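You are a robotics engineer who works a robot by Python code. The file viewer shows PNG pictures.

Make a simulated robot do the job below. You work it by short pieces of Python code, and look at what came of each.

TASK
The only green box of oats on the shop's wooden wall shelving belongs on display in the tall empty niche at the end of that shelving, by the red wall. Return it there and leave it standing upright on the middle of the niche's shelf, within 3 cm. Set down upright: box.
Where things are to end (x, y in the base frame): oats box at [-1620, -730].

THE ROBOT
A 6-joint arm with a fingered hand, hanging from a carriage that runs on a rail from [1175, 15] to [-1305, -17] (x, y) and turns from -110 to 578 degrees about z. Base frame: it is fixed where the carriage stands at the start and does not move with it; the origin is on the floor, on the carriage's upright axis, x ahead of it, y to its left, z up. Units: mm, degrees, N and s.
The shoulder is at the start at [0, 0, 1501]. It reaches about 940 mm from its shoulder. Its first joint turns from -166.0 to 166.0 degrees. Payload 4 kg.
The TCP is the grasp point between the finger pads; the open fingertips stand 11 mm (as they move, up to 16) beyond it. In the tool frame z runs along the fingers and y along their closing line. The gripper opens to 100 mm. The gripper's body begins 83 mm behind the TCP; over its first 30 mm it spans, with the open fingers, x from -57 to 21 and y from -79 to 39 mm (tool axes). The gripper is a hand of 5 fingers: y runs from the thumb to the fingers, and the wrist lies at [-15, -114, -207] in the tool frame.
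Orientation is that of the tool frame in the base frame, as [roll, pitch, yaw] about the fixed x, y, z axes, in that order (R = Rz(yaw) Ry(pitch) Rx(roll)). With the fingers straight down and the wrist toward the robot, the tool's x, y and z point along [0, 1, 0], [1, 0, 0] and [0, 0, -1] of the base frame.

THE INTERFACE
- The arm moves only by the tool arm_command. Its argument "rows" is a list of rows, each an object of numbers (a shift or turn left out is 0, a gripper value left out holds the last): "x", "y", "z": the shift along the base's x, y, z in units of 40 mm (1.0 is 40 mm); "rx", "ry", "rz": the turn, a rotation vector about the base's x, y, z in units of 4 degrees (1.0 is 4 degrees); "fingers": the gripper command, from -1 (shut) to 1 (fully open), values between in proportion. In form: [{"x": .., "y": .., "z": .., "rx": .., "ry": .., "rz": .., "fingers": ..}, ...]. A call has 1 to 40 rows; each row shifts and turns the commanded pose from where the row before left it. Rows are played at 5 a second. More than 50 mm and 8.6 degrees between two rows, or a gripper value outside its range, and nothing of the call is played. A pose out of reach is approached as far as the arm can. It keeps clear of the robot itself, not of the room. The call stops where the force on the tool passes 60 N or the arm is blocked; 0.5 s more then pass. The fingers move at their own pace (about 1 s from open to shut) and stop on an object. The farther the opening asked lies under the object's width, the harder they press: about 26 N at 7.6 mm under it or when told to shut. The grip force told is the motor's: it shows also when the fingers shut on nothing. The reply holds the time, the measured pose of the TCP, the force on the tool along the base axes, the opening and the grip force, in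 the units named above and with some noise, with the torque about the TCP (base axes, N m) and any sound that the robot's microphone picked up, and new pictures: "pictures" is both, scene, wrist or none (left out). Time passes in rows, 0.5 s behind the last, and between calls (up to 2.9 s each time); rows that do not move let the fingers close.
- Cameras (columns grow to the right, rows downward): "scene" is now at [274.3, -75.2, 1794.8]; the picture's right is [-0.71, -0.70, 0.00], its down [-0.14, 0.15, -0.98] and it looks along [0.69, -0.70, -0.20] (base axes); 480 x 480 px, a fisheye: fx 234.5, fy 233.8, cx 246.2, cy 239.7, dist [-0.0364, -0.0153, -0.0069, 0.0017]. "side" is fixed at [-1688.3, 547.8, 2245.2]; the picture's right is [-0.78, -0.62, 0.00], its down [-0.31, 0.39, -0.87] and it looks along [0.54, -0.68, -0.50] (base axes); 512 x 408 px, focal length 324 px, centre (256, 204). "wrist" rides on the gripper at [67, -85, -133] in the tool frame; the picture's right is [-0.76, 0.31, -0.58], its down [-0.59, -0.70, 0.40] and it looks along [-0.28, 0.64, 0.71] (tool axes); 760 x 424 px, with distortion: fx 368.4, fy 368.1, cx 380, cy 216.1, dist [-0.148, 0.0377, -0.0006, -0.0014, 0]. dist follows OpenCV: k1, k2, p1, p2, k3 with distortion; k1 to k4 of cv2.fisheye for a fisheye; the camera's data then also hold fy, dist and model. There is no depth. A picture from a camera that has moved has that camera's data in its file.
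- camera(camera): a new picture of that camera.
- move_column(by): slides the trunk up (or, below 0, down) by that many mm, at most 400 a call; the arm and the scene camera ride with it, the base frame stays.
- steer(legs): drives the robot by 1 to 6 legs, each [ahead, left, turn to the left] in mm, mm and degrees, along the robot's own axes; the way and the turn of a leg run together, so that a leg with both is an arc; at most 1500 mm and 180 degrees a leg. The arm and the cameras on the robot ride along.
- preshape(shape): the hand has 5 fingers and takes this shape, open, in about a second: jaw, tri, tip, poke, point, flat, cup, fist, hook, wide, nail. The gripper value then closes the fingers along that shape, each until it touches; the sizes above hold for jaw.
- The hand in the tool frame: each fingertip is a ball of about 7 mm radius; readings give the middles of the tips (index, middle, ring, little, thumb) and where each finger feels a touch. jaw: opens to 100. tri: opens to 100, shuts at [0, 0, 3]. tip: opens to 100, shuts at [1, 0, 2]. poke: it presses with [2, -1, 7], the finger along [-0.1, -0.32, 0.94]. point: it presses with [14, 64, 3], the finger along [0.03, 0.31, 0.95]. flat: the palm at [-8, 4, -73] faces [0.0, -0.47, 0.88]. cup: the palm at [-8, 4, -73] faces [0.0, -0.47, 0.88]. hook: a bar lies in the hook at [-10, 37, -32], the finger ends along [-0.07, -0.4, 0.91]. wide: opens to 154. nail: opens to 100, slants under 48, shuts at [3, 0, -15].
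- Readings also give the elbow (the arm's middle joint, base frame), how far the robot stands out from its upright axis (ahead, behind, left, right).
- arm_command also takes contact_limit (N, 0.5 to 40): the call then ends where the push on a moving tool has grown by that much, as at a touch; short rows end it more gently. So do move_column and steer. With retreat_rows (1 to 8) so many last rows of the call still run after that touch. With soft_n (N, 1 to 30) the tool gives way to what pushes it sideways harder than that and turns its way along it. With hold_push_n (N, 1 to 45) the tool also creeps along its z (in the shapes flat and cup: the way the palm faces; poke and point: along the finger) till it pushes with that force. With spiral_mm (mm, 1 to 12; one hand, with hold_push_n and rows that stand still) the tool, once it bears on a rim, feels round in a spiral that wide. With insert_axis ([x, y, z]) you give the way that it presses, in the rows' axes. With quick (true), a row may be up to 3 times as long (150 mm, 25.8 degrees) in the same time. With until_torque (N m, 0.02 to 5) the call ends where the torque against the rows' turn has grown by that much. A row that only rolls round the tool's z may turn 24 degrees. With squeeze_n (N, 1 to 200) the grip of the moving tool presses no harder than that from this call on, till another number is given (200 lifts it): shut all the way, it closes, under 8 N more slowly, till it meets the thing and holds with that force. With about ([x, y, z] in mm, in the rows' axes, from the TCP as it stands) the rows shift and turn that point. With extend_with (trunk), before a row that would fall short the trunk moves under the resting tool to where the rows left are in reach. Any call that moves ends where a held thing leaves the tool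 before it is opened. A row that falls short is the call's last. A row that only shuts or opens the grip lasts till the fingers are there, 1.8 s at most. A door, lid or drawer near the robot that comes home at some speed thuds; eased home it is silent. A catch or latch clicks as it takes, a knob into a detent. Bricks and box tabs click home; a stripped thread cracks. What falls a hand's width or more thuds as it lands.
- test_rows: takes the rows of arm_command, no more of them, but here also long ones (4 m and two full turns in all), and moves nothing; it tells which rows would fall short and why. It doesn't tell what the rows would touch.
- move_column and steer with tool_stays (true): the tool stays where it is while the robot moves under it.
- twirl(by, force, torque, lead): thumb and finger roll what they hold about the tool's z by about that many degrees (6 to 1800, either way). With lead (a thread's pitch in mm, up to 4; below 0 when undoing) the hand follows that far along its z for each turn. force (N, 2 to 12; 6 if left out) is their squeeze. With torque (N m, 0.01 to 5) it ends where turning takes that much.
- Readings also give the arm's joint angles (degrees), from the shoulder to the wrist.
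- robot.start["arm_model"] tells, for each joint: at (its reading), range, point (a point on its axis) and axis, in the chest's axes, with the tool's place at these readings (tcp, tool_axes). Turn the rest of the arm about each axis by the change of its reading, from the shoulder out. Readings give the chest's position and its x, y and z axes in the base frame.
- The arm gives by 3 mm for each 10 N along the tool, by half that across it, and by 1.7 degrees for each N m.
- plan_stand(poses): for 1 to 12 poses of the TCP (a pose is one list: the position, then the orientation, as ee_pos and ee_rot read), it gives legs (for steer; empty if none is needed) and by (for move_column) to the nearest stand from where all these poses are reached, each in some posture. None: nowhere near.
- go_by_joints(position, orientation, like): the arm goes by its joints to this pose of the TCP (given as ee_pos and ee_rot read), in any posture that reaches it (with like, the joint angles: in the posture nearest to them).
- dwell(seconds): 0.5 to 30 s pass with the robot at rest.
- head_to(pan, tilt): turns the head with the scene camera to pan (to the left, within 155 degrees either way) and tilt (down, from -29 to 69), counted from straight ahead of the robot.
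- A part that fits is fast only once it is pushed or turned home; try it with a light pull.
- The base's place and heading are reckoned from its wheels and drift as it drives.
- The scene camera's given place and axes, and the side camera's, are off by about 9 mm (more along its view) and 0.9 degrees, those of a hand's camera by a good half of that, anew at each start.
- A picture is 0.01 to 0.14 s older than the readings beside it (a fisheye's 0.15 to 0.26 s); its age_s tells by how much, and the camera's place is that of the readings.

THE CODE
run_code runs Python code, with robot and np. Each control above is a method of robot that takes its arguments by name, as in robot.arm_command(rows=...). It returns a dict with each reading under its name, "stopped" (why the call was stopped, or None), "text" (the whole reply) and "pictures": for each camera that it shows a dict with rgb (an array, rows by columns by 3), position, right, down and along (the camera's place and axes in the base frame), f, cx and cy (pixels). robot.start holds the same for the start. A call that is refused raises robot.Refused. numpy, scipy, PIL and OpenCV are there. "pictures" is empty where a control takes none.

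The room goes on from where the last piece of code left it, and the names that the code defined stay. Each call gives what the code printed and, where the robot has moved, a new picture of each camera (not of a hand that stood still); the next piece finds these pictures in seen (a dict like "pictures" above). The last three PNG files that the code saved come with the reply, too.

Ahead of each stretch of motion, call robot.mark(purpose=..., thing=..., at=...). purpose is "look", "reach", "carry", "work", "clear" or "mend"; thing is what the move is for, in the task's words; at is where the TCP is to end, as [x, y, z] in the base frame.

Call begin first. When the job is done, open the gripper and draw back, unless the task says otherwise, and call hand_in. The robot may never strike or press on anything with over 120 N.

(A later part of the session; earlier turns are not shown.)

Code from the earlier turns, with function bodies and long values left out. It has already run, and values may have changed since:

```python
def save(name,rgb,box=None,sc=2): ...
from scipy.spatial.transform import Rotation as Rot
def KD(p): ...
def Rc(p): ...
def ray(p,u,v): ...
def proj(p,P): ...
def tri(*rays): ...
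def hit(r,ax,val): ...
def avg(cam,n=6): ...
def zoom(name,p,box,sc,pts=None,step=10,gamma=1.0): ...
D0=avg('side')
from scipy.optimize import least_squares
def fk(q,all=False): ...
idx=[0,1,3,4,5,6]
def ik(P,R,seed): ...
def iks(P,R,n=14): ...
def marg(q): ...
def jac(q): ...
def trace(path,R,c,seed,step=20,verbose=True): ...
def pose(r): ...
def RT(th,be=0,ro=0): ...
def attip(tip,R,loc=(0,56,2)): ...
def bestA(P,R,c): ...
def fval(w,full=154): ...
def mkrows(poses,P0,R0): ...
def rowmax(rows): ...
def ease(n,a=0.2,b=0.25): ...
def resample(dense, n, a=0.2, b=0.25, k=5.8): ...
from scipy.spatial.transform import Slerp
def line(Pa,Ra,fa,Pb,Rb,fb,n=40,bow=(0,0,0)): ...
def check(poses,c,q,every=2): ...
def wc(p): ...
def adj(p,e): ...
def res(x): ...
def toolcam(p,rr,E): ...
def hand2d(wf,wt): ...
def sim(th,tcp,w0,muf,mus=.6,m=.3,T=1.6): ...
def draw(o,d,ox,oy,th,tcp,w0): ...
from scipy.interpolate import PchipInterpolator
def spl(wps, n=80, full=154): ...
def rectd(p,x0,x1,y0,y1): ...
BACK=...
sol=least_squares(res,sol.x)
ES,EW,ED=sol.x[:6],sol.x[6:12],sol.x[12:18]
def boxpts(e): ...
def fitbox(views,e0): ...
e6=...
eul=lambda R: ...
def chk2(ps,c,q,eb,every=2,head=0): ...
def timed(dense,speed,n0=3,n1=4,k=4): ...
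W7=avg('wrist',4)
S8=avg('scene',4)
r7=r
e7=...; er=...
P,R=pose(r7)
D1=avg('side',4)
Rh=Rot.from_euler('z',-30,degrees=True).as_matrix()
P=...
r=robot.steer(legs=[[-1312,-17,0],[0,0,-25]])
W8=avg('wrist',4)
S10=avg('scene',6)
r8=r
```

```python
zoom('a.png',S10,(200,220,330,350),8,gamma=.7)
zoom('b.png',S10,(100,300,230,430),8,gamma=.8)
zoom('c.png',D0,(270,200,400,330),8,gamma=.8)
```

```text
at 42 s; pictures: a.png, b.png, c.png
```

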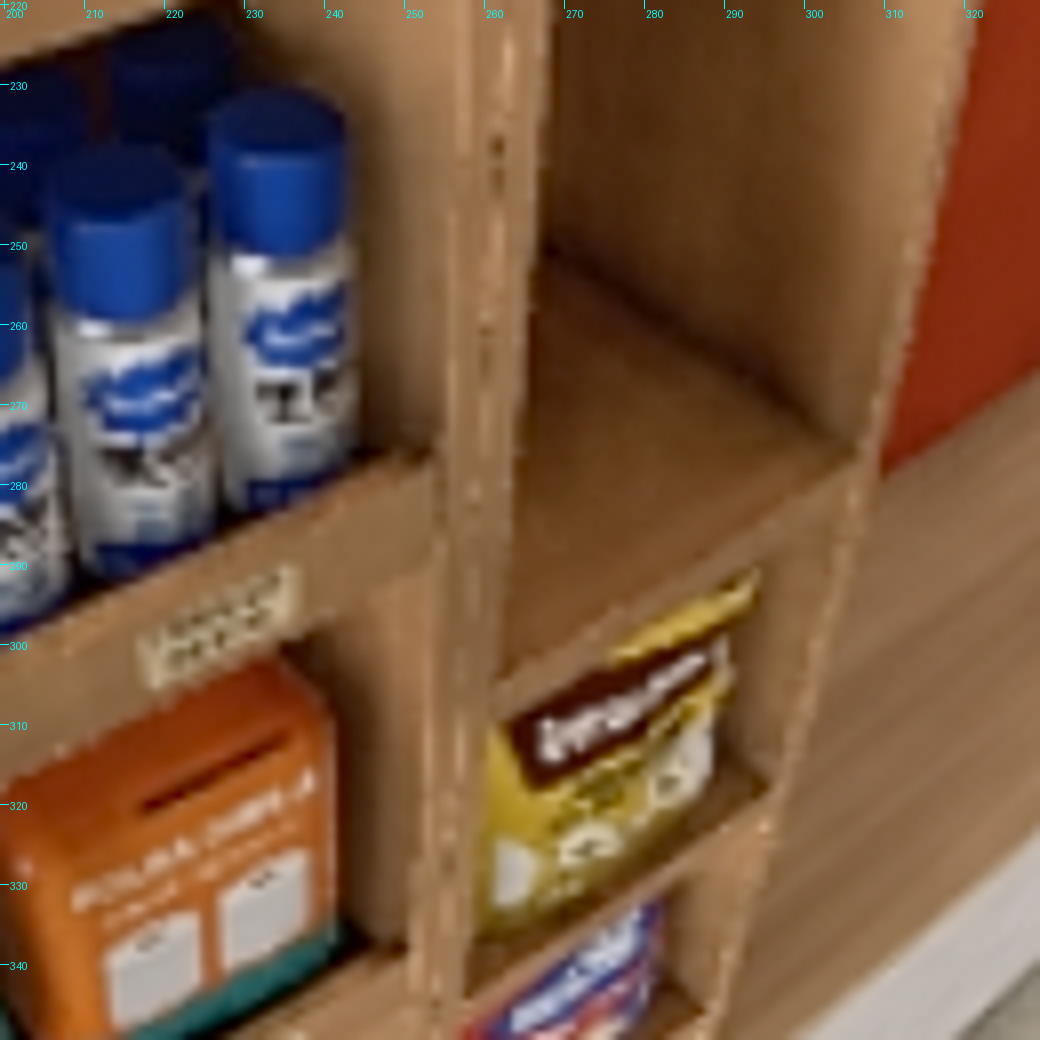

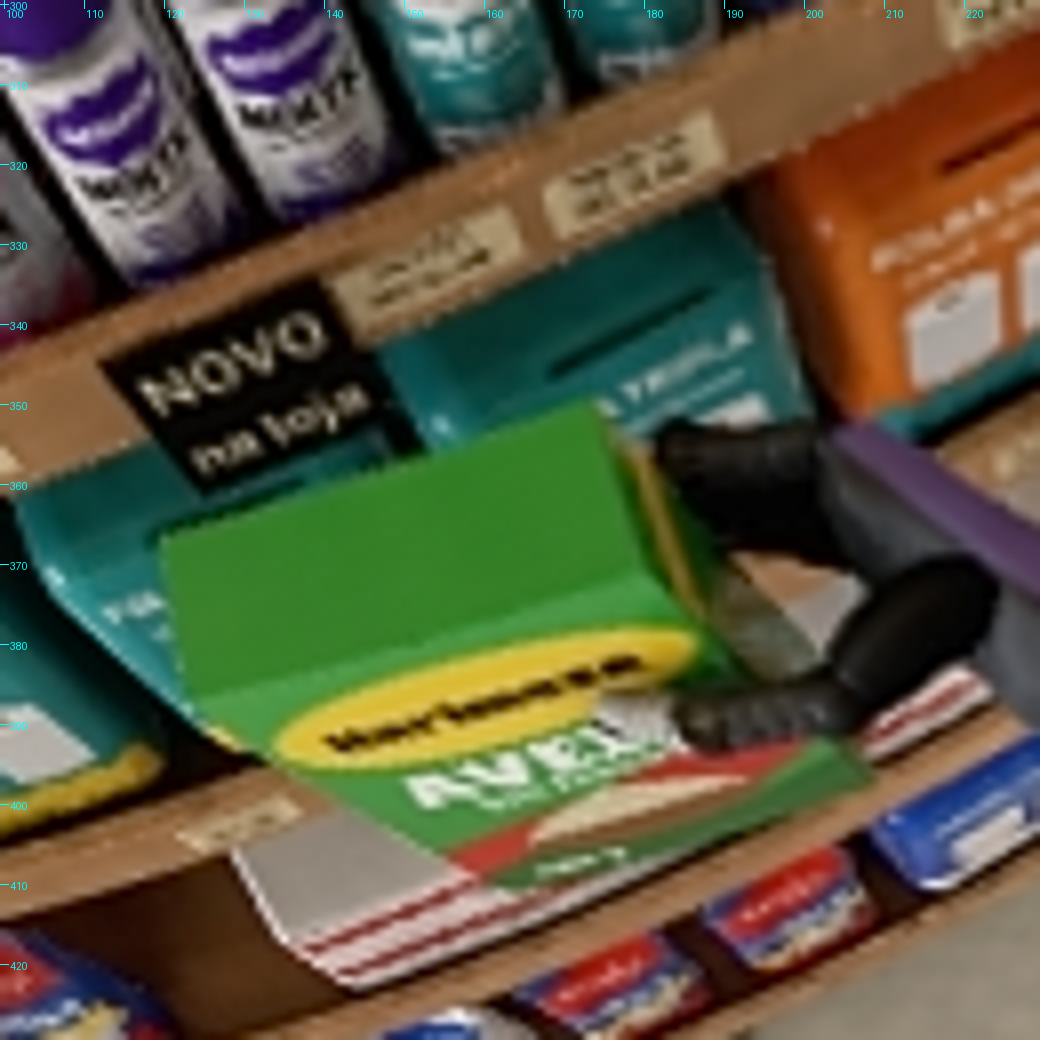

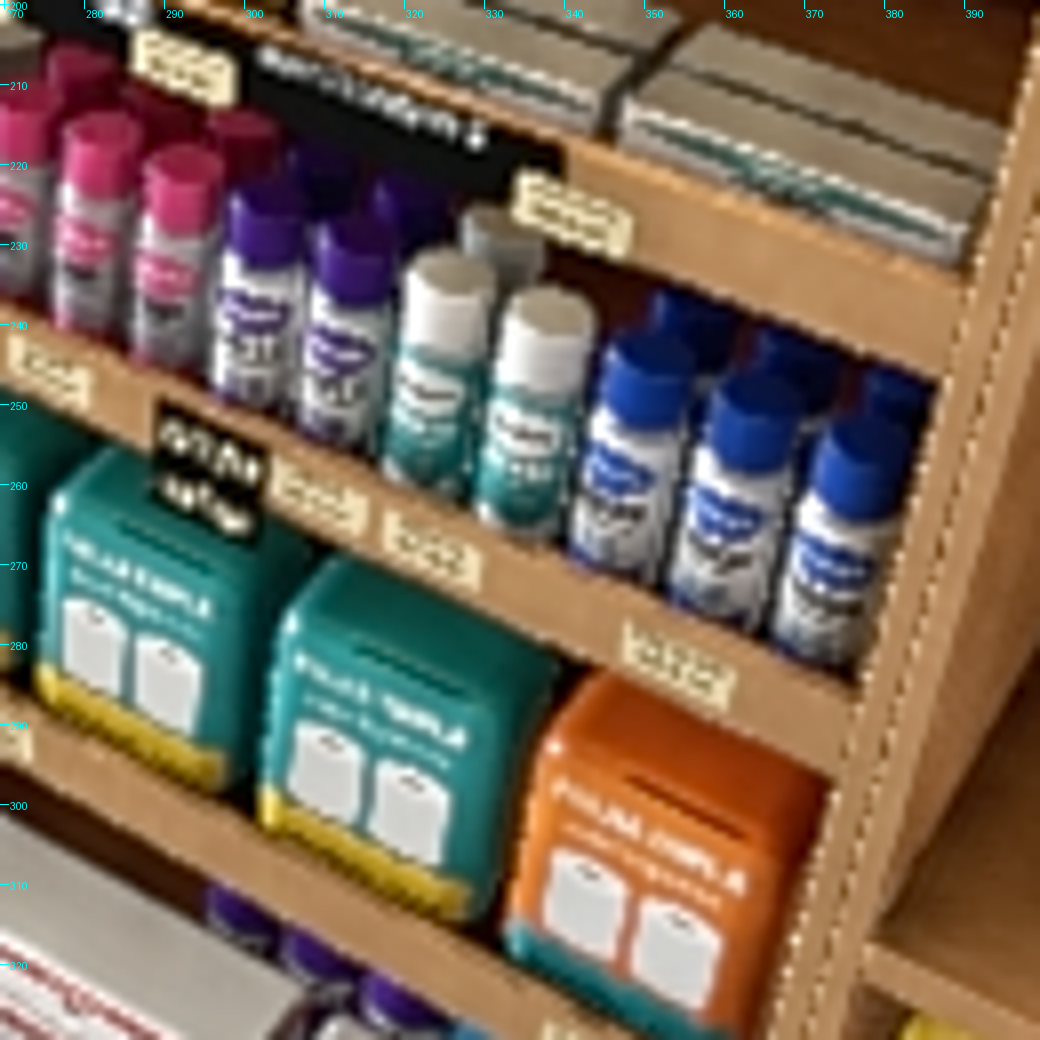

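```python
O2={'mTL':dict(w=(464,96.5),s=(167,323),d=(317.8,263)),'mTR':dict(w=(538,22),s=(188,313.3),d=(329.8,268.3)),'mBR':dict(w=(568,55),s=(190,320.7),d=(329,273.5)),'mBL':dict(w=(493,123),s=(169,329.5),d=(317.3,268.3)),
'nTR':dict(w=(451,110),s=(162.7,325),d=(315.3,261.5)),'nBR':dict(w=(480,135.5),s=(165,331.7),d=(314.7,266.7)),'novoTR':dict(w=(383,165),s=(139,334)),'novoTL':dict(s=(112,344.5),d=(289,249.3)),
'pct':dict(w=(56,75),s=(44.5,265.5),d=(284.3,200.3)),'sab':dict(w=(90,52),s=(68.5,270),d=(292.5,208)),'t4':dict(s=(227,298),d=(354.3,282.7)),'t5':dict(s=(180.5,227),d=(341,226.3)),
'waf':dict(s=(228,93),d=(381.5,180.3)),'agua':dict(s=(148,98.5),d=(343,170)),'FR':dict(s=(305.7,276.5),d=(436,347)),'FL':dict(s=(261.7,305),d=(378.5,317)),'FR2':dict(s=(295.3,318.5),d=(419,385))}
n2=list(O2);cen=np.array(r8['chest position'])
def drift(p,d):
    p=dict(p);Rz=Rot.from_euler('z',d[2],degrees=True).as_matrix();p['position']=Rz@(p['position']-cen)+cen+[d[0],d[1],0]
    for k in('right','down','along'): p[k]=Rz@p[k]
    return p
CAM={'s':S10,'w':W8,'d':D0}
X2=np.array([tri(*[ray(adj(CAM[k],{'s':ES,'w':EW,'d':ED}[k]),*uv) for k,uv in O2[n].items()])[0] for n in n2]);N1=len(sol.x)
BV={'w':{0:(241,247),1:(317,146.5),2:(220,343)},'s':{1:(173.5,349.3),0:(180,371),2:(123,386.5),3:(119.3,366.7),4:(208.7,397.3),6:(163.5,411.7)}}
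def boxp(e,dims):
    L=np.array([[x,y,z] for x in(0,-dims[2]) for z in(-dims[0]/2,dims[0]/2) for y in(-dims[1]/2,dims[1]/2)])
    return L@Rot.from_rotvec(np.radians(e[3:6])).as_matrix().T+e[:3]
def res2(x):
    a=x[:N1];b=x[N1:];dS,dr,eb,dims,dep,X=b[:6],b[6:9],b[9:15],b[15:18],b[18],b[19:].reshape(-1,3)
    cams={'s':drift(adj(S10,a[:6]+dS),dr),'w':drift(adj(W8,a[6:12]),dr),'d':adj(D0,a[12:18])}
    o=[res(a),dS/[4,4,4,.35,.35,.35],dr/[20,3,1],(dims-[134,54,190])/[2,2,4],[eb[1]/3]]
    for n,Pt in zip(n2,X):
        for k,uv in O2[n].items(): o.append((proj(cams[k],Pt)[0]-uv)/(1.5 if k=='w' else .7))
    B=boxp(eb,dims)
    for k,cam in (('w',toolcam(W8,r8,a[6:12])),('s',toolcam(S10,r8,a[:6]+dS))):
        for i,uv in BV[k].items(): o.append((proj(cam,B[i])[0]-uv)/(1.5 if k=='w' else .7))
    g=dict(zip(n2,X));u=g['FR']-g['FL'];u[2]=0;u/=np.linalg.norm(u);nb=np.array([-u[1],u[0],0])*dep
    o+=[[(g['FR'][2]-g['FL'][2])/1,(u[1]/u[0]-.0129)/.01],(proj(cams['d'],g['FL']+nb)[0]-(403.5,275))/1.5,(proj(cams['d'],g['FR']+nb)[0]-(452.5,295))/1.5,(((g['FR']+g['FL']+nb)/2)[:2]-[-1620,-730])/5]
    return np.concatenate(o)
so2=least_squares(res2,np.r_[sol.x,np.zeros(9),e7,134,54,190,340,X2.ravel()],x_scale='jac',max_nfev=25)
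a=so2.x[:N1];b=so2.x[N1:];print('rms',np.sqrt(np.mean(so2.fun**2)),a[:18].round(2),'dS',b[:6],'drift',b[6:9].round(2),'box',b[9:15],b[15:18],'depth',b[18])
g=dict(zip(n2,b[19:].reshape(-1,3)));dr=b[6:9]
Rz=Rot.from_euler('z',dr[2],degrees=True).as_matrix()
torob=lambda P:Rz.T@(np.array(P,float)-cen-[dr[0],dr[1],0])+cen
for n in n2: print(n,g[n],torob(g[n]))
u=g['FR']-g['FL'];u[2]=0;u/=np.linalg.norm(u);nb=np.array([-u[1],u[0],0])*b[18]
print('centre',(g['FR']+g['FL']+nb)/2,torob((g['FR']+g['FL']+nb)/2),'target',torob([-1620,-730,g['FR'][2]]))
```

```text
rms 0.7404810383277713 [ -5.9   4.7 -10.4   0.1   0.8  -0.3  -3.9  -6.    8.2  -0.8   0.   -0.2   0.5  -1.9   0.1  -0.1   0.1  -0.7] dS [ 2.6  0.4 -2.2  0.   0.2  0.1] drift [ 4.6  0.  -0. ] box [ 50.6  -0.4  43.6  -0.3 -12.1   1.6] [132.9  52.8 188.3] depth 347.75945139357776
mTL [-1193.2  -545.1  1256. ] [-1197.4  -545.   1256. ]
mTR [-1254.7  -546.6  1255.9] [-1259.   -546.7  1255.9]
mBR [-1254.5  -543.2  1229.3] [-1258.7  -543.2  1229.3]
mBL [-1193.   -545.3  1228.4] [-1197.2  -545.2  1228.4]
nTR [-1180.6  -545.   1255.9] [-1184.8  -545.   1255.9]
nBR [-1180.6  -544.5  1228.4] [-1184.8  -544.4  1228.4]
novoTR [-1115.9  -541.8  1263.6] [-1120.2  -541.7  1263.6]
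novoTL [-1036.2  -544.2  1260.5] [-1040.5  -544.1  1260.5]
pct [-996.6 -538.8 1524.1] [-1000.8  -538.6  1524.1]
sab [-1040.6  -539.3  1497.1] [-1044.8  -539.1  1497.1]
t4 [-1373.9  -549.5  1240. ] [-1378.1  -549.6  1240. ]
t5 [-1274.8  -541.7  1499.7] [-1279.   -541.7  1499.7]
waf [-1389.8  -549.7  1743.3] [-1394.   -549.9  1743.3]
agua [-1240.7  -549.4  1741.9] [-1244.9  -549.4  1741.9]
FR [-1738.   -557.   1116.3] [-1742.2  -557.3  1116.3]
FL [-1507.6  -553.4  1116.3] [-1511.8  -553.6  1116.3]
FR2 [-1739.2  -559.9   849.5] [-1743.4  -560.3   849.5]
centre [-1620.1  -729.   1116.3] [-1624.2  -729.3  1116.3] target [-1624.1  -730.3  1116.3]
at 42 s; pictures: none, as the robot has not moved
```

```python
ES2=a[:6]+b[:6];EW=a[6:12];ED=a[12:18];e8=b[9:15].copy();BW,BD,BH=b[15:18]
Rb=Rot.from_rotvec(np.radians(e8[3:])).as_matrix()
def spl2(wps,n=200,Rb=Rb):
    # x,y,z,theta,share of the tilt correction,width
    w=np.array(wps,float);L=np.r_[0,np.cumsum(np.maximum(np.linalg.norm(np.diff(w[:,:3],axis=0),axis=1),3*np.abs(np.diff(w[:,3]))))]
    v=PchipInterpolator(L,w)(np.linspace(0,L[-1],n));rv=Rot.from_matrix(Rb.T).as_rotvec()
    return [(p[:3],RT(p[3])@Rot.from_rotvec(rv*p[4]).as_matrix(),fval(p[5])) for p in v]
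P0,R0=pose(r8);c=np.array(r8['chest position']);hd=np.degrees(np.arctan2(r8['chest axes'][0][1],r8['chest axes'][0][0]));th0=np.degrees(np.arctan2(-R0[1,1],-R0[0,1]));print(hd,th0)
Rf=RT(32)@Rb.T;bc=boxpts(e8)[4:].mean(0);Pf=np.array([-1621,-729.5,1116.3])-Rf@bc;print('final TCP',Pf)
wps=[[*P0,th0,.2,0],[-1290,-388,1268,60,.75,0],[-1430,-383,1280,42,1,0],[-1565,-395,1282,31,1,0],[-1625,-460,1282,30,1,0],[-1635,-540,1280,30,1,0]]
dense=spl2(wps);ps=timed(dense,lambda P:30 if P[0]>-1560 else 20)
rows=mkrows(ps,P0,R0);print(len(rows),rowmax(rows))
q=chk2(ps,c,np.array(r8['joint angles']),e8,2,hd)
for P,R,f in ps[::2]:
    B=boxpts(e8)@R.T+P;E=np.concatenate([B[i]+(B[j]-B[i])*np.linspace(0,1,12)[:,None] for i,j in((0,1),(1,3),(3,2),(2,0))])
    C,_,_=hand2d(50,50);H=np.r_[C[:,:2],BACK]@R[:2,1:].T+P[:2];rad=np.r_[C[:,2],np.zeros(len(BACK))]
    print(P.round(),'box-left',rectd(E,-1512,0,-900,-543).min().round(),'box-right',rectd(E,-1765,-1742,-900,-548).min().round(),'hand',min((rectd(H,-1512,0,-900,-543)-rad).min(),(rectd(H,-1765,-1742,-900,-548)-rad).min()).round())
print(robot.test_rows(rows=rows)['text'])
```

```text
-23.917110796504417 78.20401768767827
final TCP [-1639.8  -703.5  1246. ]
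29 (np.float64(28.99301212361351), np.float64(4.0293438274736495))
0 [-1151.  -408.  1251.] [ 94.  -7. 136. -71. -11. 128.] e 0.0 dq 1 det -0.62 box x -1210.0 -1041.0 miny -456.0 z 1107.0 elbow [-1283.    -7.  1083.] j5 [-1384.  -200.  1210.]
2 [-1171.  -404.  1254.] [ 98.  -9. 137. -72.  -9. 128.] e 0.0 dq 3 det -0.6 box x -1228.0 -1062.0 miny -456.0 z 1111.0 elbow [-1277.    -0.  1083.] j5 [-1394.  -185.  1209.]
4 [-1206.  -398.  1258.] [106. -11. 139. -74.  -6. 129.] e 0.0 dq 4 det -0.56 box x -1259.0 -1098.0 miny -456.0 z 1118.0 elbow [-1267.     7.  1084.] j5 [-1408.  -162.  1208.]
6 [-1256.  -391.  1264.] [116. -12. 139. -76.  -2. 130.] e 0.0 dq 5 det -0.54 box x -1305.0 -1151.0 miny -458.0 z 1128.0 elbow [-1257.     8.  1085.] j5 [-1427.  -133.  1207.]
8 [-1313.  -387.  1270.] [126. -12. 139. -77.   1. 132.] e 0.0 dq 4 det -0.56 box x -1359.0 -1213.0 miny -462.0 z 1137.0 elbow [-1255.     2.  1085.] j5 [-1446.  -109.  1207.]
10 [-1371.  -384.  1276.] [133. -10. 138. -75.   1. 132.] e 0.0 dq 3 det -0.6 box x -1414.0 -1277.0 miny -468.0 z 1145.0 elbow [-1260.    -5.  1084.] j5 [-1463.   -92.  1205.]
12 [-1429.  -383.  1280.] [138.  -8. 135. -73.   0. 132.] e 0.0 dq 2 det -0.68 box x -1470.0 -1342.0 miny -472.0 z 1150.0 elbow [-1276.   -13.  1083.] j5 [-1485.   -83.  1205.]
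14 [-1487.  -385.  1281.] [140.  -4. 131. -70.  -1. 131.] e 0.0 dq 2 det -0.8 box x -1527.0 -1405.0 miny -479.0 z 1151.0 elbow [-1302.   -21.  1083.] j5 [-1515.   -82.  1204.]
16 [-1540.  -391.  1282.] [141.   1. 125. -68.  -3. 130.] e 0.0 dq 3 det -0.96 box x -1579.0 -1463.0 miny -487.0 z 1152.0 elbow [-1331.   -29.  1085.] j5 [-1546.   -86.  1203.]
18 [-1579.  -401.  1282.] [141.   6. 119. -66.  -3. 128.] e 0.0 dq 3 det -1.12 box x -1618.0 -1504.0 miny -498.0 z 1152.0 elbow [-1360.   -37.  1090.] j5 [-1578.   -97.  1203.]
20 [-1607.  -427.  1282.] [138.  10. 113. -63.  -4. 125.] e 0.0 dq 3 det -1.29 box x -1646.0 -1533.0 miny -524.0 z 1152.0 elbow [-1386.   -50.  1097.] j5 [-1604.  -123.  1201.]
22 [-1625.  -461.  1282.] [133.  14. 106. -59.  -5. 122.] e 0.0 dq 3 det -1.44 box x -1663.0 -1551.0 miny -558.0 z 1152.0 elbow [-1406.   -67.  1105.] j5 [-1621.  -157.  1200.]
24 [-1632.  -499.  1281.] [129.  17. 101. -54.  -6. 119.] e 0.0 dq 3 det -1.56 box x -1671.0 -1558.0 miny -596.0 z 1152.0 elbow [-1418.   -85.  1113.] j5 [-1628.  -195.  1198.]
26 [-1635.  -527.  1280.] [125.  20.  97. -51.  -6. 117.] e 0.0 dq 2 det -1.64 box x -1673.0 -1561.0 miny -624.0 z 1151.0 elbow [-1425.  -100.  1119.] j5 [-1631.  -223.  1197.]
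28 [-1635.  -540.  1280.] [123.  21.  95. -49.  -6. 116.] e 0.0 dq 1 det -1.67 box x -1673.0 -1561.0 miny -637.0 z 1150.0 elbow [-1428.  -107.  1122.] j5 [-1631.  -237.  1197.]
[-1151.  -408.  1251.] box-left 87.0 box-right 574.0 hand 96.0
[-1171.  -404.  1254.] box-left 87.0 box-right 554.0 hand 100.0
[-1206.  -398.  1258.] box-left 87.0 box-right 520.0 hand 107.0
[-1256.  -391.  1264.] box-left 85.0 box-right 472.0 hand 115.0
[-1313.  -387.  1270.] box-left 81.0 box-right 419.0 hand 120.0
[-1371.  -384.  1276.] box-left 75.0 box-right 370.0 hand 125.0
[-1429.  -383.  1280.] box-left 71.0 box-right 323.0 hand 129.0
[-1487.  -385.  1281.] box-left 64.0 box-right 278.0 hand 129.0
[-1540.  -391.  1282.] box-left 56.0 box-right 230.0 hand 135.0
[-1579.  -401.  1282.] box-left 58.0 box-right 191.0 hand 146.0
[-1607.  -427.  1282.] box-left 50.0 box-right 153.0 hand 139.0
[-1625.  -461.  1282.] box-left 41.0 box-right 120.0 hand 106.0
[-1632.  -499.  1281.] box-left 46.0 box-right 95.0 hand 79.0
[-1635.  -527.  1280.] box-left 49.0 box-right 79.0 hand 61.0
[-1635.  -540.  1280.] box-left 49.0 box-right 73.0 hand 56.0
every row is in reach
fingertips at the last pose, as now bent (base frame): [[-1661.0, -558.0, 1288.0], [-1660.0, -561.0, 1272.0], [-1659.0, -562.0, 1253.0], [-1689.0, -557.0, 1236.0], [-1606.0, -526.0, 1280.0]]
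at 42 s; pictures: scene, wrist, side
```

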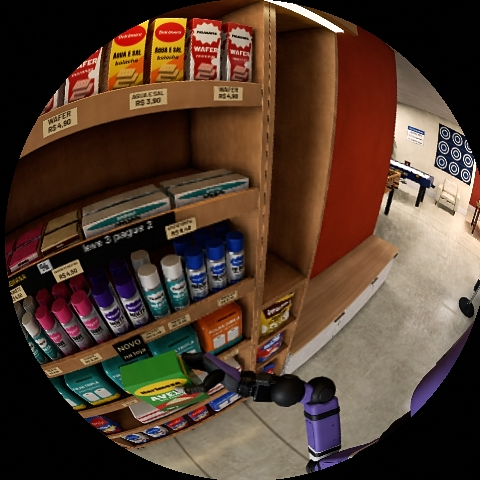

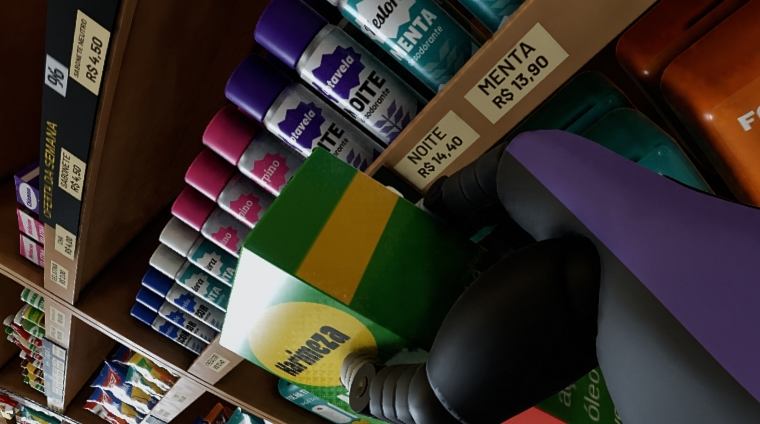

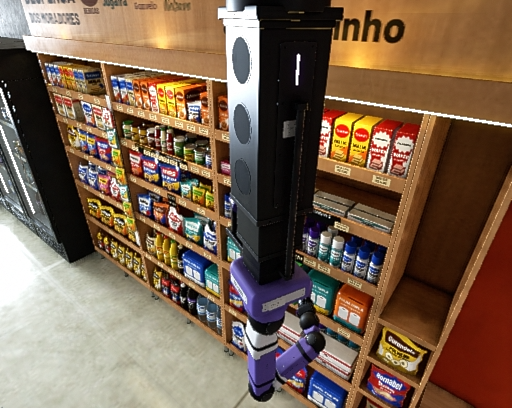

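```python
wps=[[*P0,th0,.2,0],[-1290,-388,1272,58,.3,0],[-1430,-384,1286,39,.3,0],[-1565,-397,1290,29,.3,0],[-1625,-462,1290,29,.3,0],[-1636,-560,1288,30,.3,0]]
dense=spl2(wps);ps=timed(dense,lambda P:30 if P[0]>-1560 else 20)
rows=mkrows(ps,P0,R0);print(len(rows),rowmax(rows))
q=chk2(ps,c,np.array(r8['joint angles']),e8,3,hd)
tr=robot.test_rows(rows=rows)['text'];print(tr)
if tr.startswith('every row'):
    robot.mark(purpose='carry',thing='green box of oats',at=[-1640,-704,1246])
    r=robot.arm_command(rows=rows); print(r['text'])
    W9=avg('wrist',4); S11=avg('scene',6); D3=avg('side',6); r9=r
    P,R=pose(r9);B=boxpts(e8)@R.T+P
    NI=np.array([torob(g['FR']),torob(g['FL']),torob(g['FR']+nb),torob(g['FL']+nb)]);NI=np.r_[NI,NI+[0,0,150],NI+[0,0,250]]
    zoom('a.png',W9,(0,0,760,424),1.8,proj(adj(W9,EW),np.r_[B[:3],NI]),step=40,gamma=.6)
    zoom('b.png',S11,(220,190,380,350),6,proj(adj(S11,ES2),np.r_[B,NI[:2]]),gamma=.7)
    zoom('c.png',D3,(340,230,490,380),6,proj(adj(D3,ED),B+[dr[0],dr[1],0]),gamma=.7)
```

```text
29 (np.float64(29.994887297671244), np.float64(4.4244))
0 [-1151.  -408.  1251.] [ 94.  -7. 137. -72. -12. 128.] e 0.0 dq 1 det -0.62 box x -1210.0 -1041.0 miny -456.0 z 1106.0 elbow [-1283.    -8.  1083.] j5 [-1384.  -200.  1211.]
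3 [-1189.  -400.  1258.] [102.  -9. 140. -74. -10. 130.] e 0.0 dq 4 det -0.55 box x -1248.0 -1079.0 miny -457.0 z 1113.0 elbow [-1274.     1.  1083.] j5 [-1401.  -171.  1217.]
6 [-1262.  -390.  1268.] [118. -10. 144. -79.  -6. 134.] e 0.0 dq 6 det -0.48 box x -1320.0 -1156.0 miny -463.0 z 1125.0 elbow [-1264.     1.  1084.] j5 [-1428.  -125.  1229.]
9 [-1351.  -385.  1279.] [132.  -8. 145. -80.  -6. 138.] e 0.0 dq 4 det -0.48 box x -1406.0 -1253.0 miny -474.0 z 1136.0 elbow [-1273.   -11.  1083.] j5 [-1454.   -90.  1240.]
12 [-1441.  -384.  1286.] [140.  -4. 142. -77.  -9. 139.] e 0.0 dq 2 det -0.58 box x -1491.0 -1354.0 miny -483.0 z 1143.0 elbow [-1302.   -21.  1083.] j5 [-1488.   -76.  1245.]
15 [-1528.  -391.  1290.] [142.   3. 134. -73. -13. 136.] e 0.0 dq 3 det -0.78 box x -1574.0 -1451.0 miny -495.0 z 1146.0 elbow [-1345.   -32.  1087.] j5 [-1537.   -79.  1244.]
18 [-1588.  -410.  1290.] [141.  11. 123. -71. -13. 133.] e 0.0 dq 4 det -1.06 box x -1633.0 -1513.0 miny -515.0 z 1147.0 elbow [-1390.   -45.  1098.] j5 [-1590.   -98.  1243.]
21 [-1624.  -457.  1290.] [135.  17. 112. -65. -15. 127.] e 0.0 dq 3 det -1.32 box x -1668.0 -1548.0 miny -562.0 z 1147.0 elbow [-1422.   -69.  1112.] j5 [-1625.  -147.  1240.]
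24 [-1634.  -516.  1289.] [128.  21. 103. -58. -17. 121.] e 0.0 dq 3 det -1.51 box x -1679.0 -1558.0 miny -621.0 z 1146.0 elbow [-1438.   -99.  1124.] j5 [-1637.  -207.  1236.]
27 [-1636.  -555.  1288.] [123.  25.  97. -53. -17. 117.] e 0.0 dq 1 det -1.63 box x -1681.0 -1559.0 miny -659.0 z 1145.0 elbow [-1446.  -120.  1134.] j5 [-1641.  -246.  1234.]
28 [-1636.  -560.  1288.] [123.  25.  97. -53. -17. 116.] e 0.0 dq 1 det -1.64 box x -1681.0 -1559.0 miny -665.0 z 1145.0 elbow [-1447.  -123.  1135.] j5 [-1641.  -251.  1234.]
every row is in reach
fingertips at the last pose, as now bent (base frame): [[-1662.0, -579.0, 1295.0], [-1661.0, -580.0, 1278.0], [-1662.0, -578.0, 1260.0], [-1692.0, -571.0, 1245.0], [-1607.0, -546.0, 1288.0]]
time: 48.0
ee_pos: [-1637.1, -558.9, 1288.6]
ee_rot: [3.9, -86.3, 116.0]
force: [0.0, -0.5, -4.4]
torque: [0.1, 0.04, 0.0]
gripper_width: 51.8
grip_force: 26.4
shape: wide
fingertips: [[5.6, 31.6, 3.9], [-10.8, 32.2, 4.2], [-27.8, 31.0, 1.3], [-43.4, 54.3, -21.4], [-0.3, -32.0, 3.6]]
touch: [[5.5, 27.6, 3.5], [-11.5, 27.7, 3.7], [-28.1, 26.2, 0.2], -, [-0.6, -27.0, 2.9]]
joint angles: [122.6, 24.9, 0.0, 96.9, -52.6, -17.2, 116.9]
elbow: [-1444.8, -121.0, 1134.8]
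joints allow a turn about the tool's z of: [40.0, -70.0]
trunk travel left (down, up): [-409.0, 191.0]
robot x, y, heading: [-1286.8, -16.9, -24.1]
stands out: [261.0, 287.0, 98.0, 678.0]
chest position: [-1287.8, -17.4, 1455.7]
chest axes: [[0.914, -0.4057, 0.0001], [0.4057, 0.914, 0.0002], [-0.0002, -0.0002, 1.0]]
head pan, tilt: [-102.0, 32.9]
at 48 s; pictures: scene, wrist, side, a.png, b.png, c.png
```

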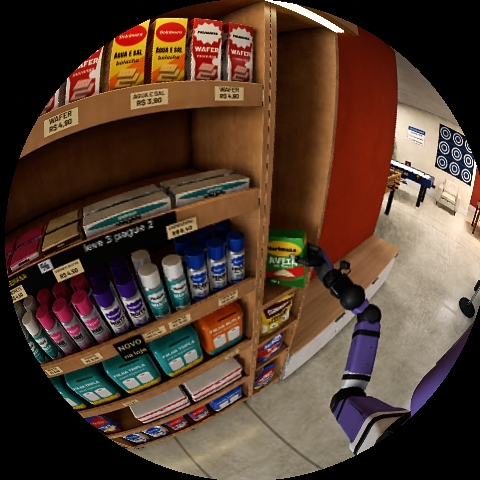

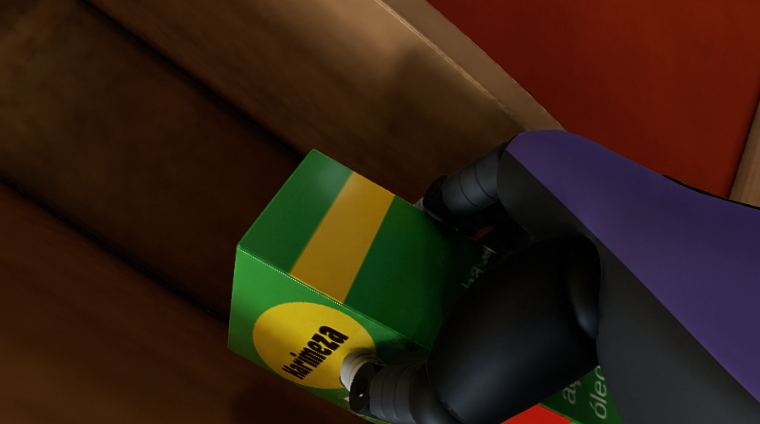

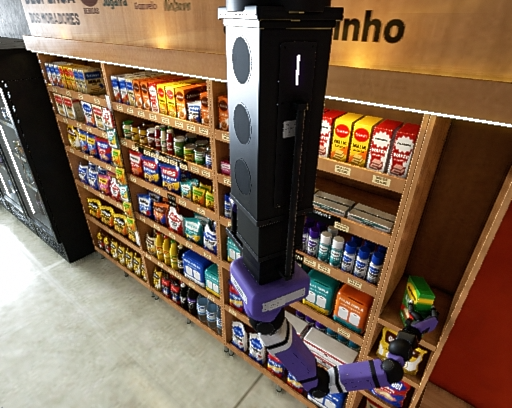

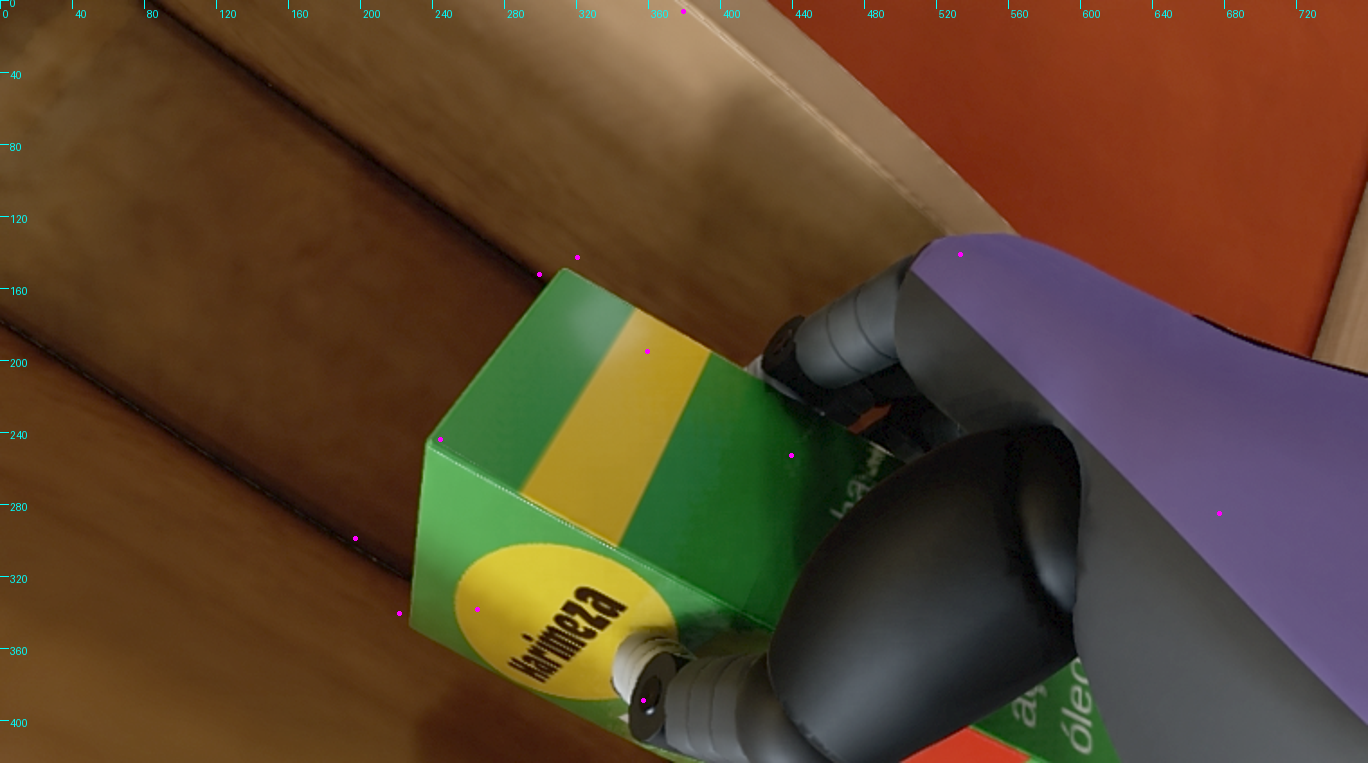

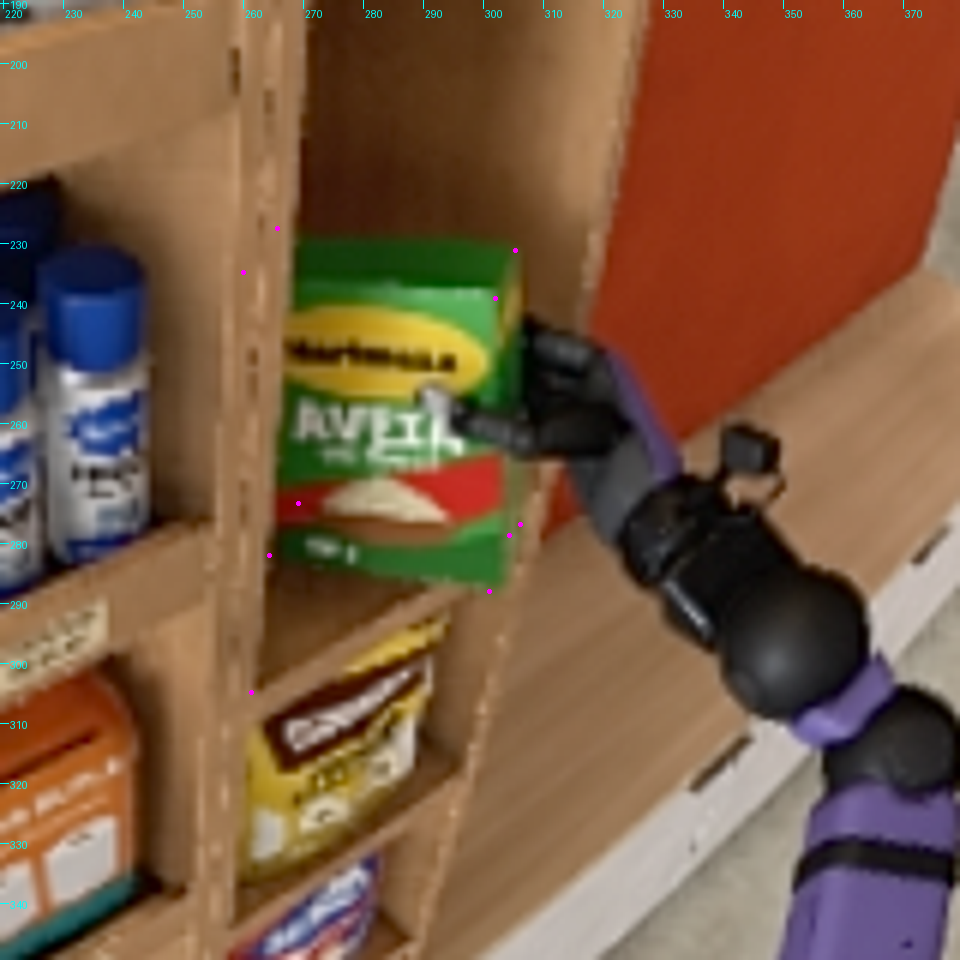

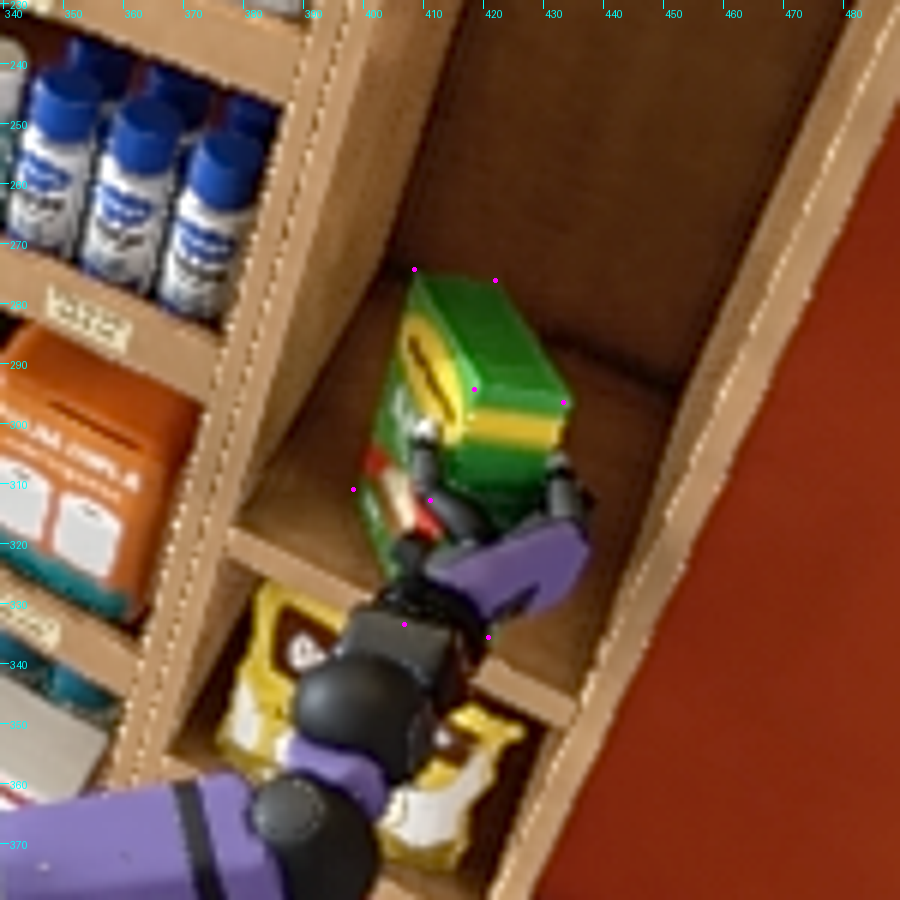

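```python
e9,er=fitbox([(toolcam(W9,r9,EW),{0:(237,246),1:(313,148.5),2:(227.5,348),(2,6):(365,418),(1,5):(415,205),(0,4):(400,333)},2.),(toolcam(S11,r9,ES2),{0:(302.7,238),1:(306,230.3),4:(302.8,287.5),(4,6):(270,283),(0,2):(272,236)},.8)],e8);print(e9,er)
Rb9=Rot.from_rotvec(np.radians(e9[3:])).as_matrix();Rf=RT(32)@Rb9.T;bc=boxpts(e9)[4:].mean(0);Pf=np.array([-1622,-729.5,1116.3])-Rf@bc;print('final TCP',Pf)
Wc=adj(W9,EW)
for yy in (-545,-552): print('right wall',hit(ray(Wc,383,0),1,yy),hit(ray(Wc,527,128),1,yy))
print('back corners',hit(ray(Wc,90,10),1,-904),hit(ray(Wc,300,157),1,-904),hit(ray(Wc,0,178),1,-902),hit(ray(Wc,225,320),1,-902))
def hand3(w):
    C,n1,n2=hand2d(w,w);pts=[]
    for x,dz in ((6,0),(-11,0),(-28,-3),(-45,-17)):
        F_=C[:n1].copy();k=np.linspace(0,1,n1);dirv=F_[-1,:2]-F_[0,:2];dirv/=np.linalg.norm(dirv)
        F_[:,:2]+=np.outer(k*dz,dirv);F_[:,1]+=(-8 if x==-45 else 0)*(1-k)
        pts+=[(x,*f) for f in F_]
    pts+=[(0,*f) for f in C[n1:n2]]
    return np.array(pts)
BK3=np.array([[x,*p,0] for x in (10,-40) for p in BACK])
Bf=boxpts(e9)@Rf.T+Pf;cb=Bf.mean(0);Rbox=RT(32)
def clear(P,R,w):
    H=hand3(w);Q=H[:,:3]@R.T+P;l=np.abs((Q-cb)@Rbox)-[BH/2,BD/2,BW/2];db=np.linalg.norm(np.maximum(l,0),axis=1)-H[:,3]
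    A=np.r_[H,BK3];Q=A[:,:3]@R.T+P
    return 'fingers-box',db[:112].min().round(),'thumb-box',db[112:].min().round(),'wall',(rectd(Q,-1765,-1742,-900,-548)-A[:,3]).min().round()
for w in (54,100,115,125):
    print(w,clear(Pf,Rf,w))
for dy in (10,20,30,40,50,60,80): print(dy,clear(Pf+[-min(dy,40)*.12,dy,0],Rf,120))
```

```text
[ 48.9  -1.9  45.7   0.  -14.7   2.3] 1.076122536692093
final TCP [-1642.3  -704.7  1245.8]
right wall [-1736.9  -545.   1365.4] [-1736.2  -545.   1279.3]
right wall [-1742.   -552.   1366.2] [-1741.4  -552.   1275.7]
back corners [-1728.2  -904.   1686.3] [-1731.1  -904.   1361.6] [-1500.8  -902.   1637.7] [-1500.6  -902.   1322.1]
54 ('fingers-box', np.float64(1.0), 'thumb-box', np.float64(-3.0), 'wall', np.float64(26.0))
100 ('fingers-box', np.float64(9.0), 'thumb-box', np.float64(8.0), 'wall', np.float64(26.0))
115 ('fingers-box', np.float64(13.0), 'thumb-box', np.float64(11.0), 'wall', np.float64(26.0))
125 ('fingers-box', np.float64(15.0), 'thumb-box', np.float64(13.0), 'wall', np.float64(22.0))
10 ('fingers-box', np.float64(16.0), 'thumb-box', np.float64(22.0), 'wall', np.float64(23.0))
20 ('fingers-box', np.float64(17.0), 'thumb-box', np.float64(32.0), 'wall', np.float64(21.0))
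30 ('fingers-box', np.float64(16.0), 'thumb-box', np.float64(41.0), 'wall', np.float64(20.0))
40 ('fingers-box', np.float64(15.0), 'thumb-box', np.float64(47.0), 'wall', np.float64(19.0))
50 ('fingers-box', np.float64(15.0), 'thumb-box', np.float64(53.0), 'wall', np.float64(19.0))
60 ('fingers-box', np.float64(17.0), 'thumb-box', np.float64(60.0), 'wall', np.float64(19.0))
80 ('fingers-box', np.float64(27.0), 'thumb-box', np.float64(76.0), 'wall', np.float64(19.0))
at 48 s; pictures: none, as the robot has not moved
```

```python
P0,R0=pose(r9);Rend=RT(32,0.7)@Rb9.T;Pend=Pf+[0,0,9]
sl=Slerp([0,1],Rot.from_matrix([R0,Rend]));dense=[]
for t in np.linspace(0,1,100):
    P=P0+(Pend-P0)*[t,1-(1-t)**1.25,t**2.2];dense.append((P,sl(t**1.3).as_matrix(),-1))
ps=timed(dense,lambda P:17);rows=mkrows(ps,P0,R0);print(len(rows),rowmax(rows))
chk2(ps,c,np.array(r9['joint angles']),e9,2,hd)
robot.mark(purpose='carry',thing='green box of oats',at=[float(v) for v in Pf.round()])
r=robot.arm_command(rows=rows);print(r['stopped'],r['ee_pos'],r['force'])
if r['stopped'] is None:
    r=robot.arm_command(rows=[dict(z=-2.2/40,fingers=-1)]*10,contact_limit=6);print(r['text'])
W10=avg('wrist',4); S12=avg('scene',6); D4=avg('side',6); r10=r
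P,R=pose(r10);B=boxpts(e9)@R.T+P;print(B)
zoom('a.png',W10,(0,0,760,424),1.8,[(237,246),(313,148.5),(227.5,348)],step=40,gamma=.6)
zoom('b.png',S12,(220,190,380,350),6,proj(adj(S12,ES2),B),gamma=.7)
zoom('c.png',D4,(340,230,490,380),6,proj(adj(D4,ED),B+[dr[0],dr[1],0]),gamma=.7)
```

```text
12 (np.float64(16.813354692029783), np.float64(1.6318380802028123))
0 [-1637.  -564.  1289.] [122.  25.  96. -52. -17. 116.] e 0.0 dq 1 det -1.65 box x -1682.0 -1559.0 miny -669.0 z 1142.0 elbow [-1448.  -125.  1136.] j5 [-1641.  -255.  1234.]
2 [-1638.  -585.  1288.] [120.  27.  92. -49. -16. 114.] e 0.0 dq 2 det -1.72 box x -1682.0 -1559.0 miny -690.0 z 1143.0 elbow [-1450.  -137.  1142.] j5 [-1641.  -277.  1231.]
4 [-1639.  -618.  1285.] [116.  30.  85. -44. -12. 111.] e 0.0 dq 4 det -1.81 box x -1682.0 -1560.0 miny -721.0 z 1143.0 elbow [-1454.  -155.  1151.] j5 [-1640.  -311.  1222.]
6 [-1640.  -651.  1279.] [113.  33.  76. -40.  -7. 107.] e 0.0 dq 5 det -1.84 box x -1681.0 -1562.0 miny -752.0 z 1141.0 elbow [-1458.  -175.  1164.] j5 [-1639.  -345.  1210.]
8 [-1641.  -683.  1269.] [110.  37.  65. -37.   1. 103.] e 0.0 dq 6 det -1.73 box x -1680.0 -1563.0 miny -781.0 z 1135.0 elbow [-1464.  -197.  1180.] j5 [-1640.  -378.  1195.]
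10 [-1642.  -701.  1258.] [109.  40.  55. -36.   9. 101.] e 0.0 dq 4 det -1.5 box x -1679.0 -1564.0 miny -797.0 z 1129.0 elbow [-1470.  -213.  1195.] j5 [-1641.  -398.  1181.]
11 [-1642.  -705.  1255.] [109.  41.  53. -36.  11. 100.] e 0.0 dq 3 det -1.41 box x -1680.0 -1564.0 miny -801.0 z 1125.0 elbow [-1471.  -217.  1199.] j5 [-1641.  -402.  1177.]
None [-1640.4, -704.2, 1255.6] [0.2, 2.1, -0.1]
time: 51.8
ee_pos: [-1642.2, -704.9, 1255.5]
ee_rot: [7.6, -74.3, 114.3]
force: [0.3, 0.7, 0.6]
torque: [0.04, -0.06, 0.06]
gripper_width: 50.4
grip_force: 25.8
shape: wide
fingertips: [[5.1, 32.1, 3.7], [-10.8, 32.2, 4.2], [-27.1, 30.5, 1.0], [-42.5, 55.3, -20.4], [1.7, -30.8, 3.4]]
touch: [[6.4, 28.8, 4.4], [-10.9, 27.4, 4.6], [-27.0, 25.0, 0.8], [-47.7, 16.1, -70.7], [0.5, -27.0, 2.9]]
joint angles: [108.4, 40.7, 0.0, 53.1, -35.8, 10.6, 100.1]
elbow: [-1470.9, -216.3, 1200.1]
joints allow a turn about the tool's z of: [70.0, -20.0]
trunk travel left (down, up): [-409.0, 191.0]
robot x, y, heading: [-1286.8, -16.9, -24.1]
stands out: [261.0, 213.0, 96.0, 823.0]
chest position: [-1288.0, -17.4, 1455.6]
chest axes: [[0.914, -0.4057, 0.0], [0.4057, 0.914, 0.0001], [0.0, -0.0001, 1.0]]
head pan, tilt: [-102.0, 32.9]
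stopped in row 3: the force on the tool changed by as much as was asked; the commanded pose now lies on the row's line, as far along as the tool got
[[-1635.3  -658.7  1313.9]
 [-1680.2  -686.7  1313.7]
 [-1565.   -771.5  1315.9]
 [-1609.8  -799.4  1315.7]
 [-1633.3  -660.7  1125.6]
 [-1678.1  -688.7  1125.4]
 [-1563.   -773.5  1127.6]
 [-1607.8  -801.5  1127.4]]
at 52 s; pictures: scene, wrist, side, a.png, b.png, c.png
```

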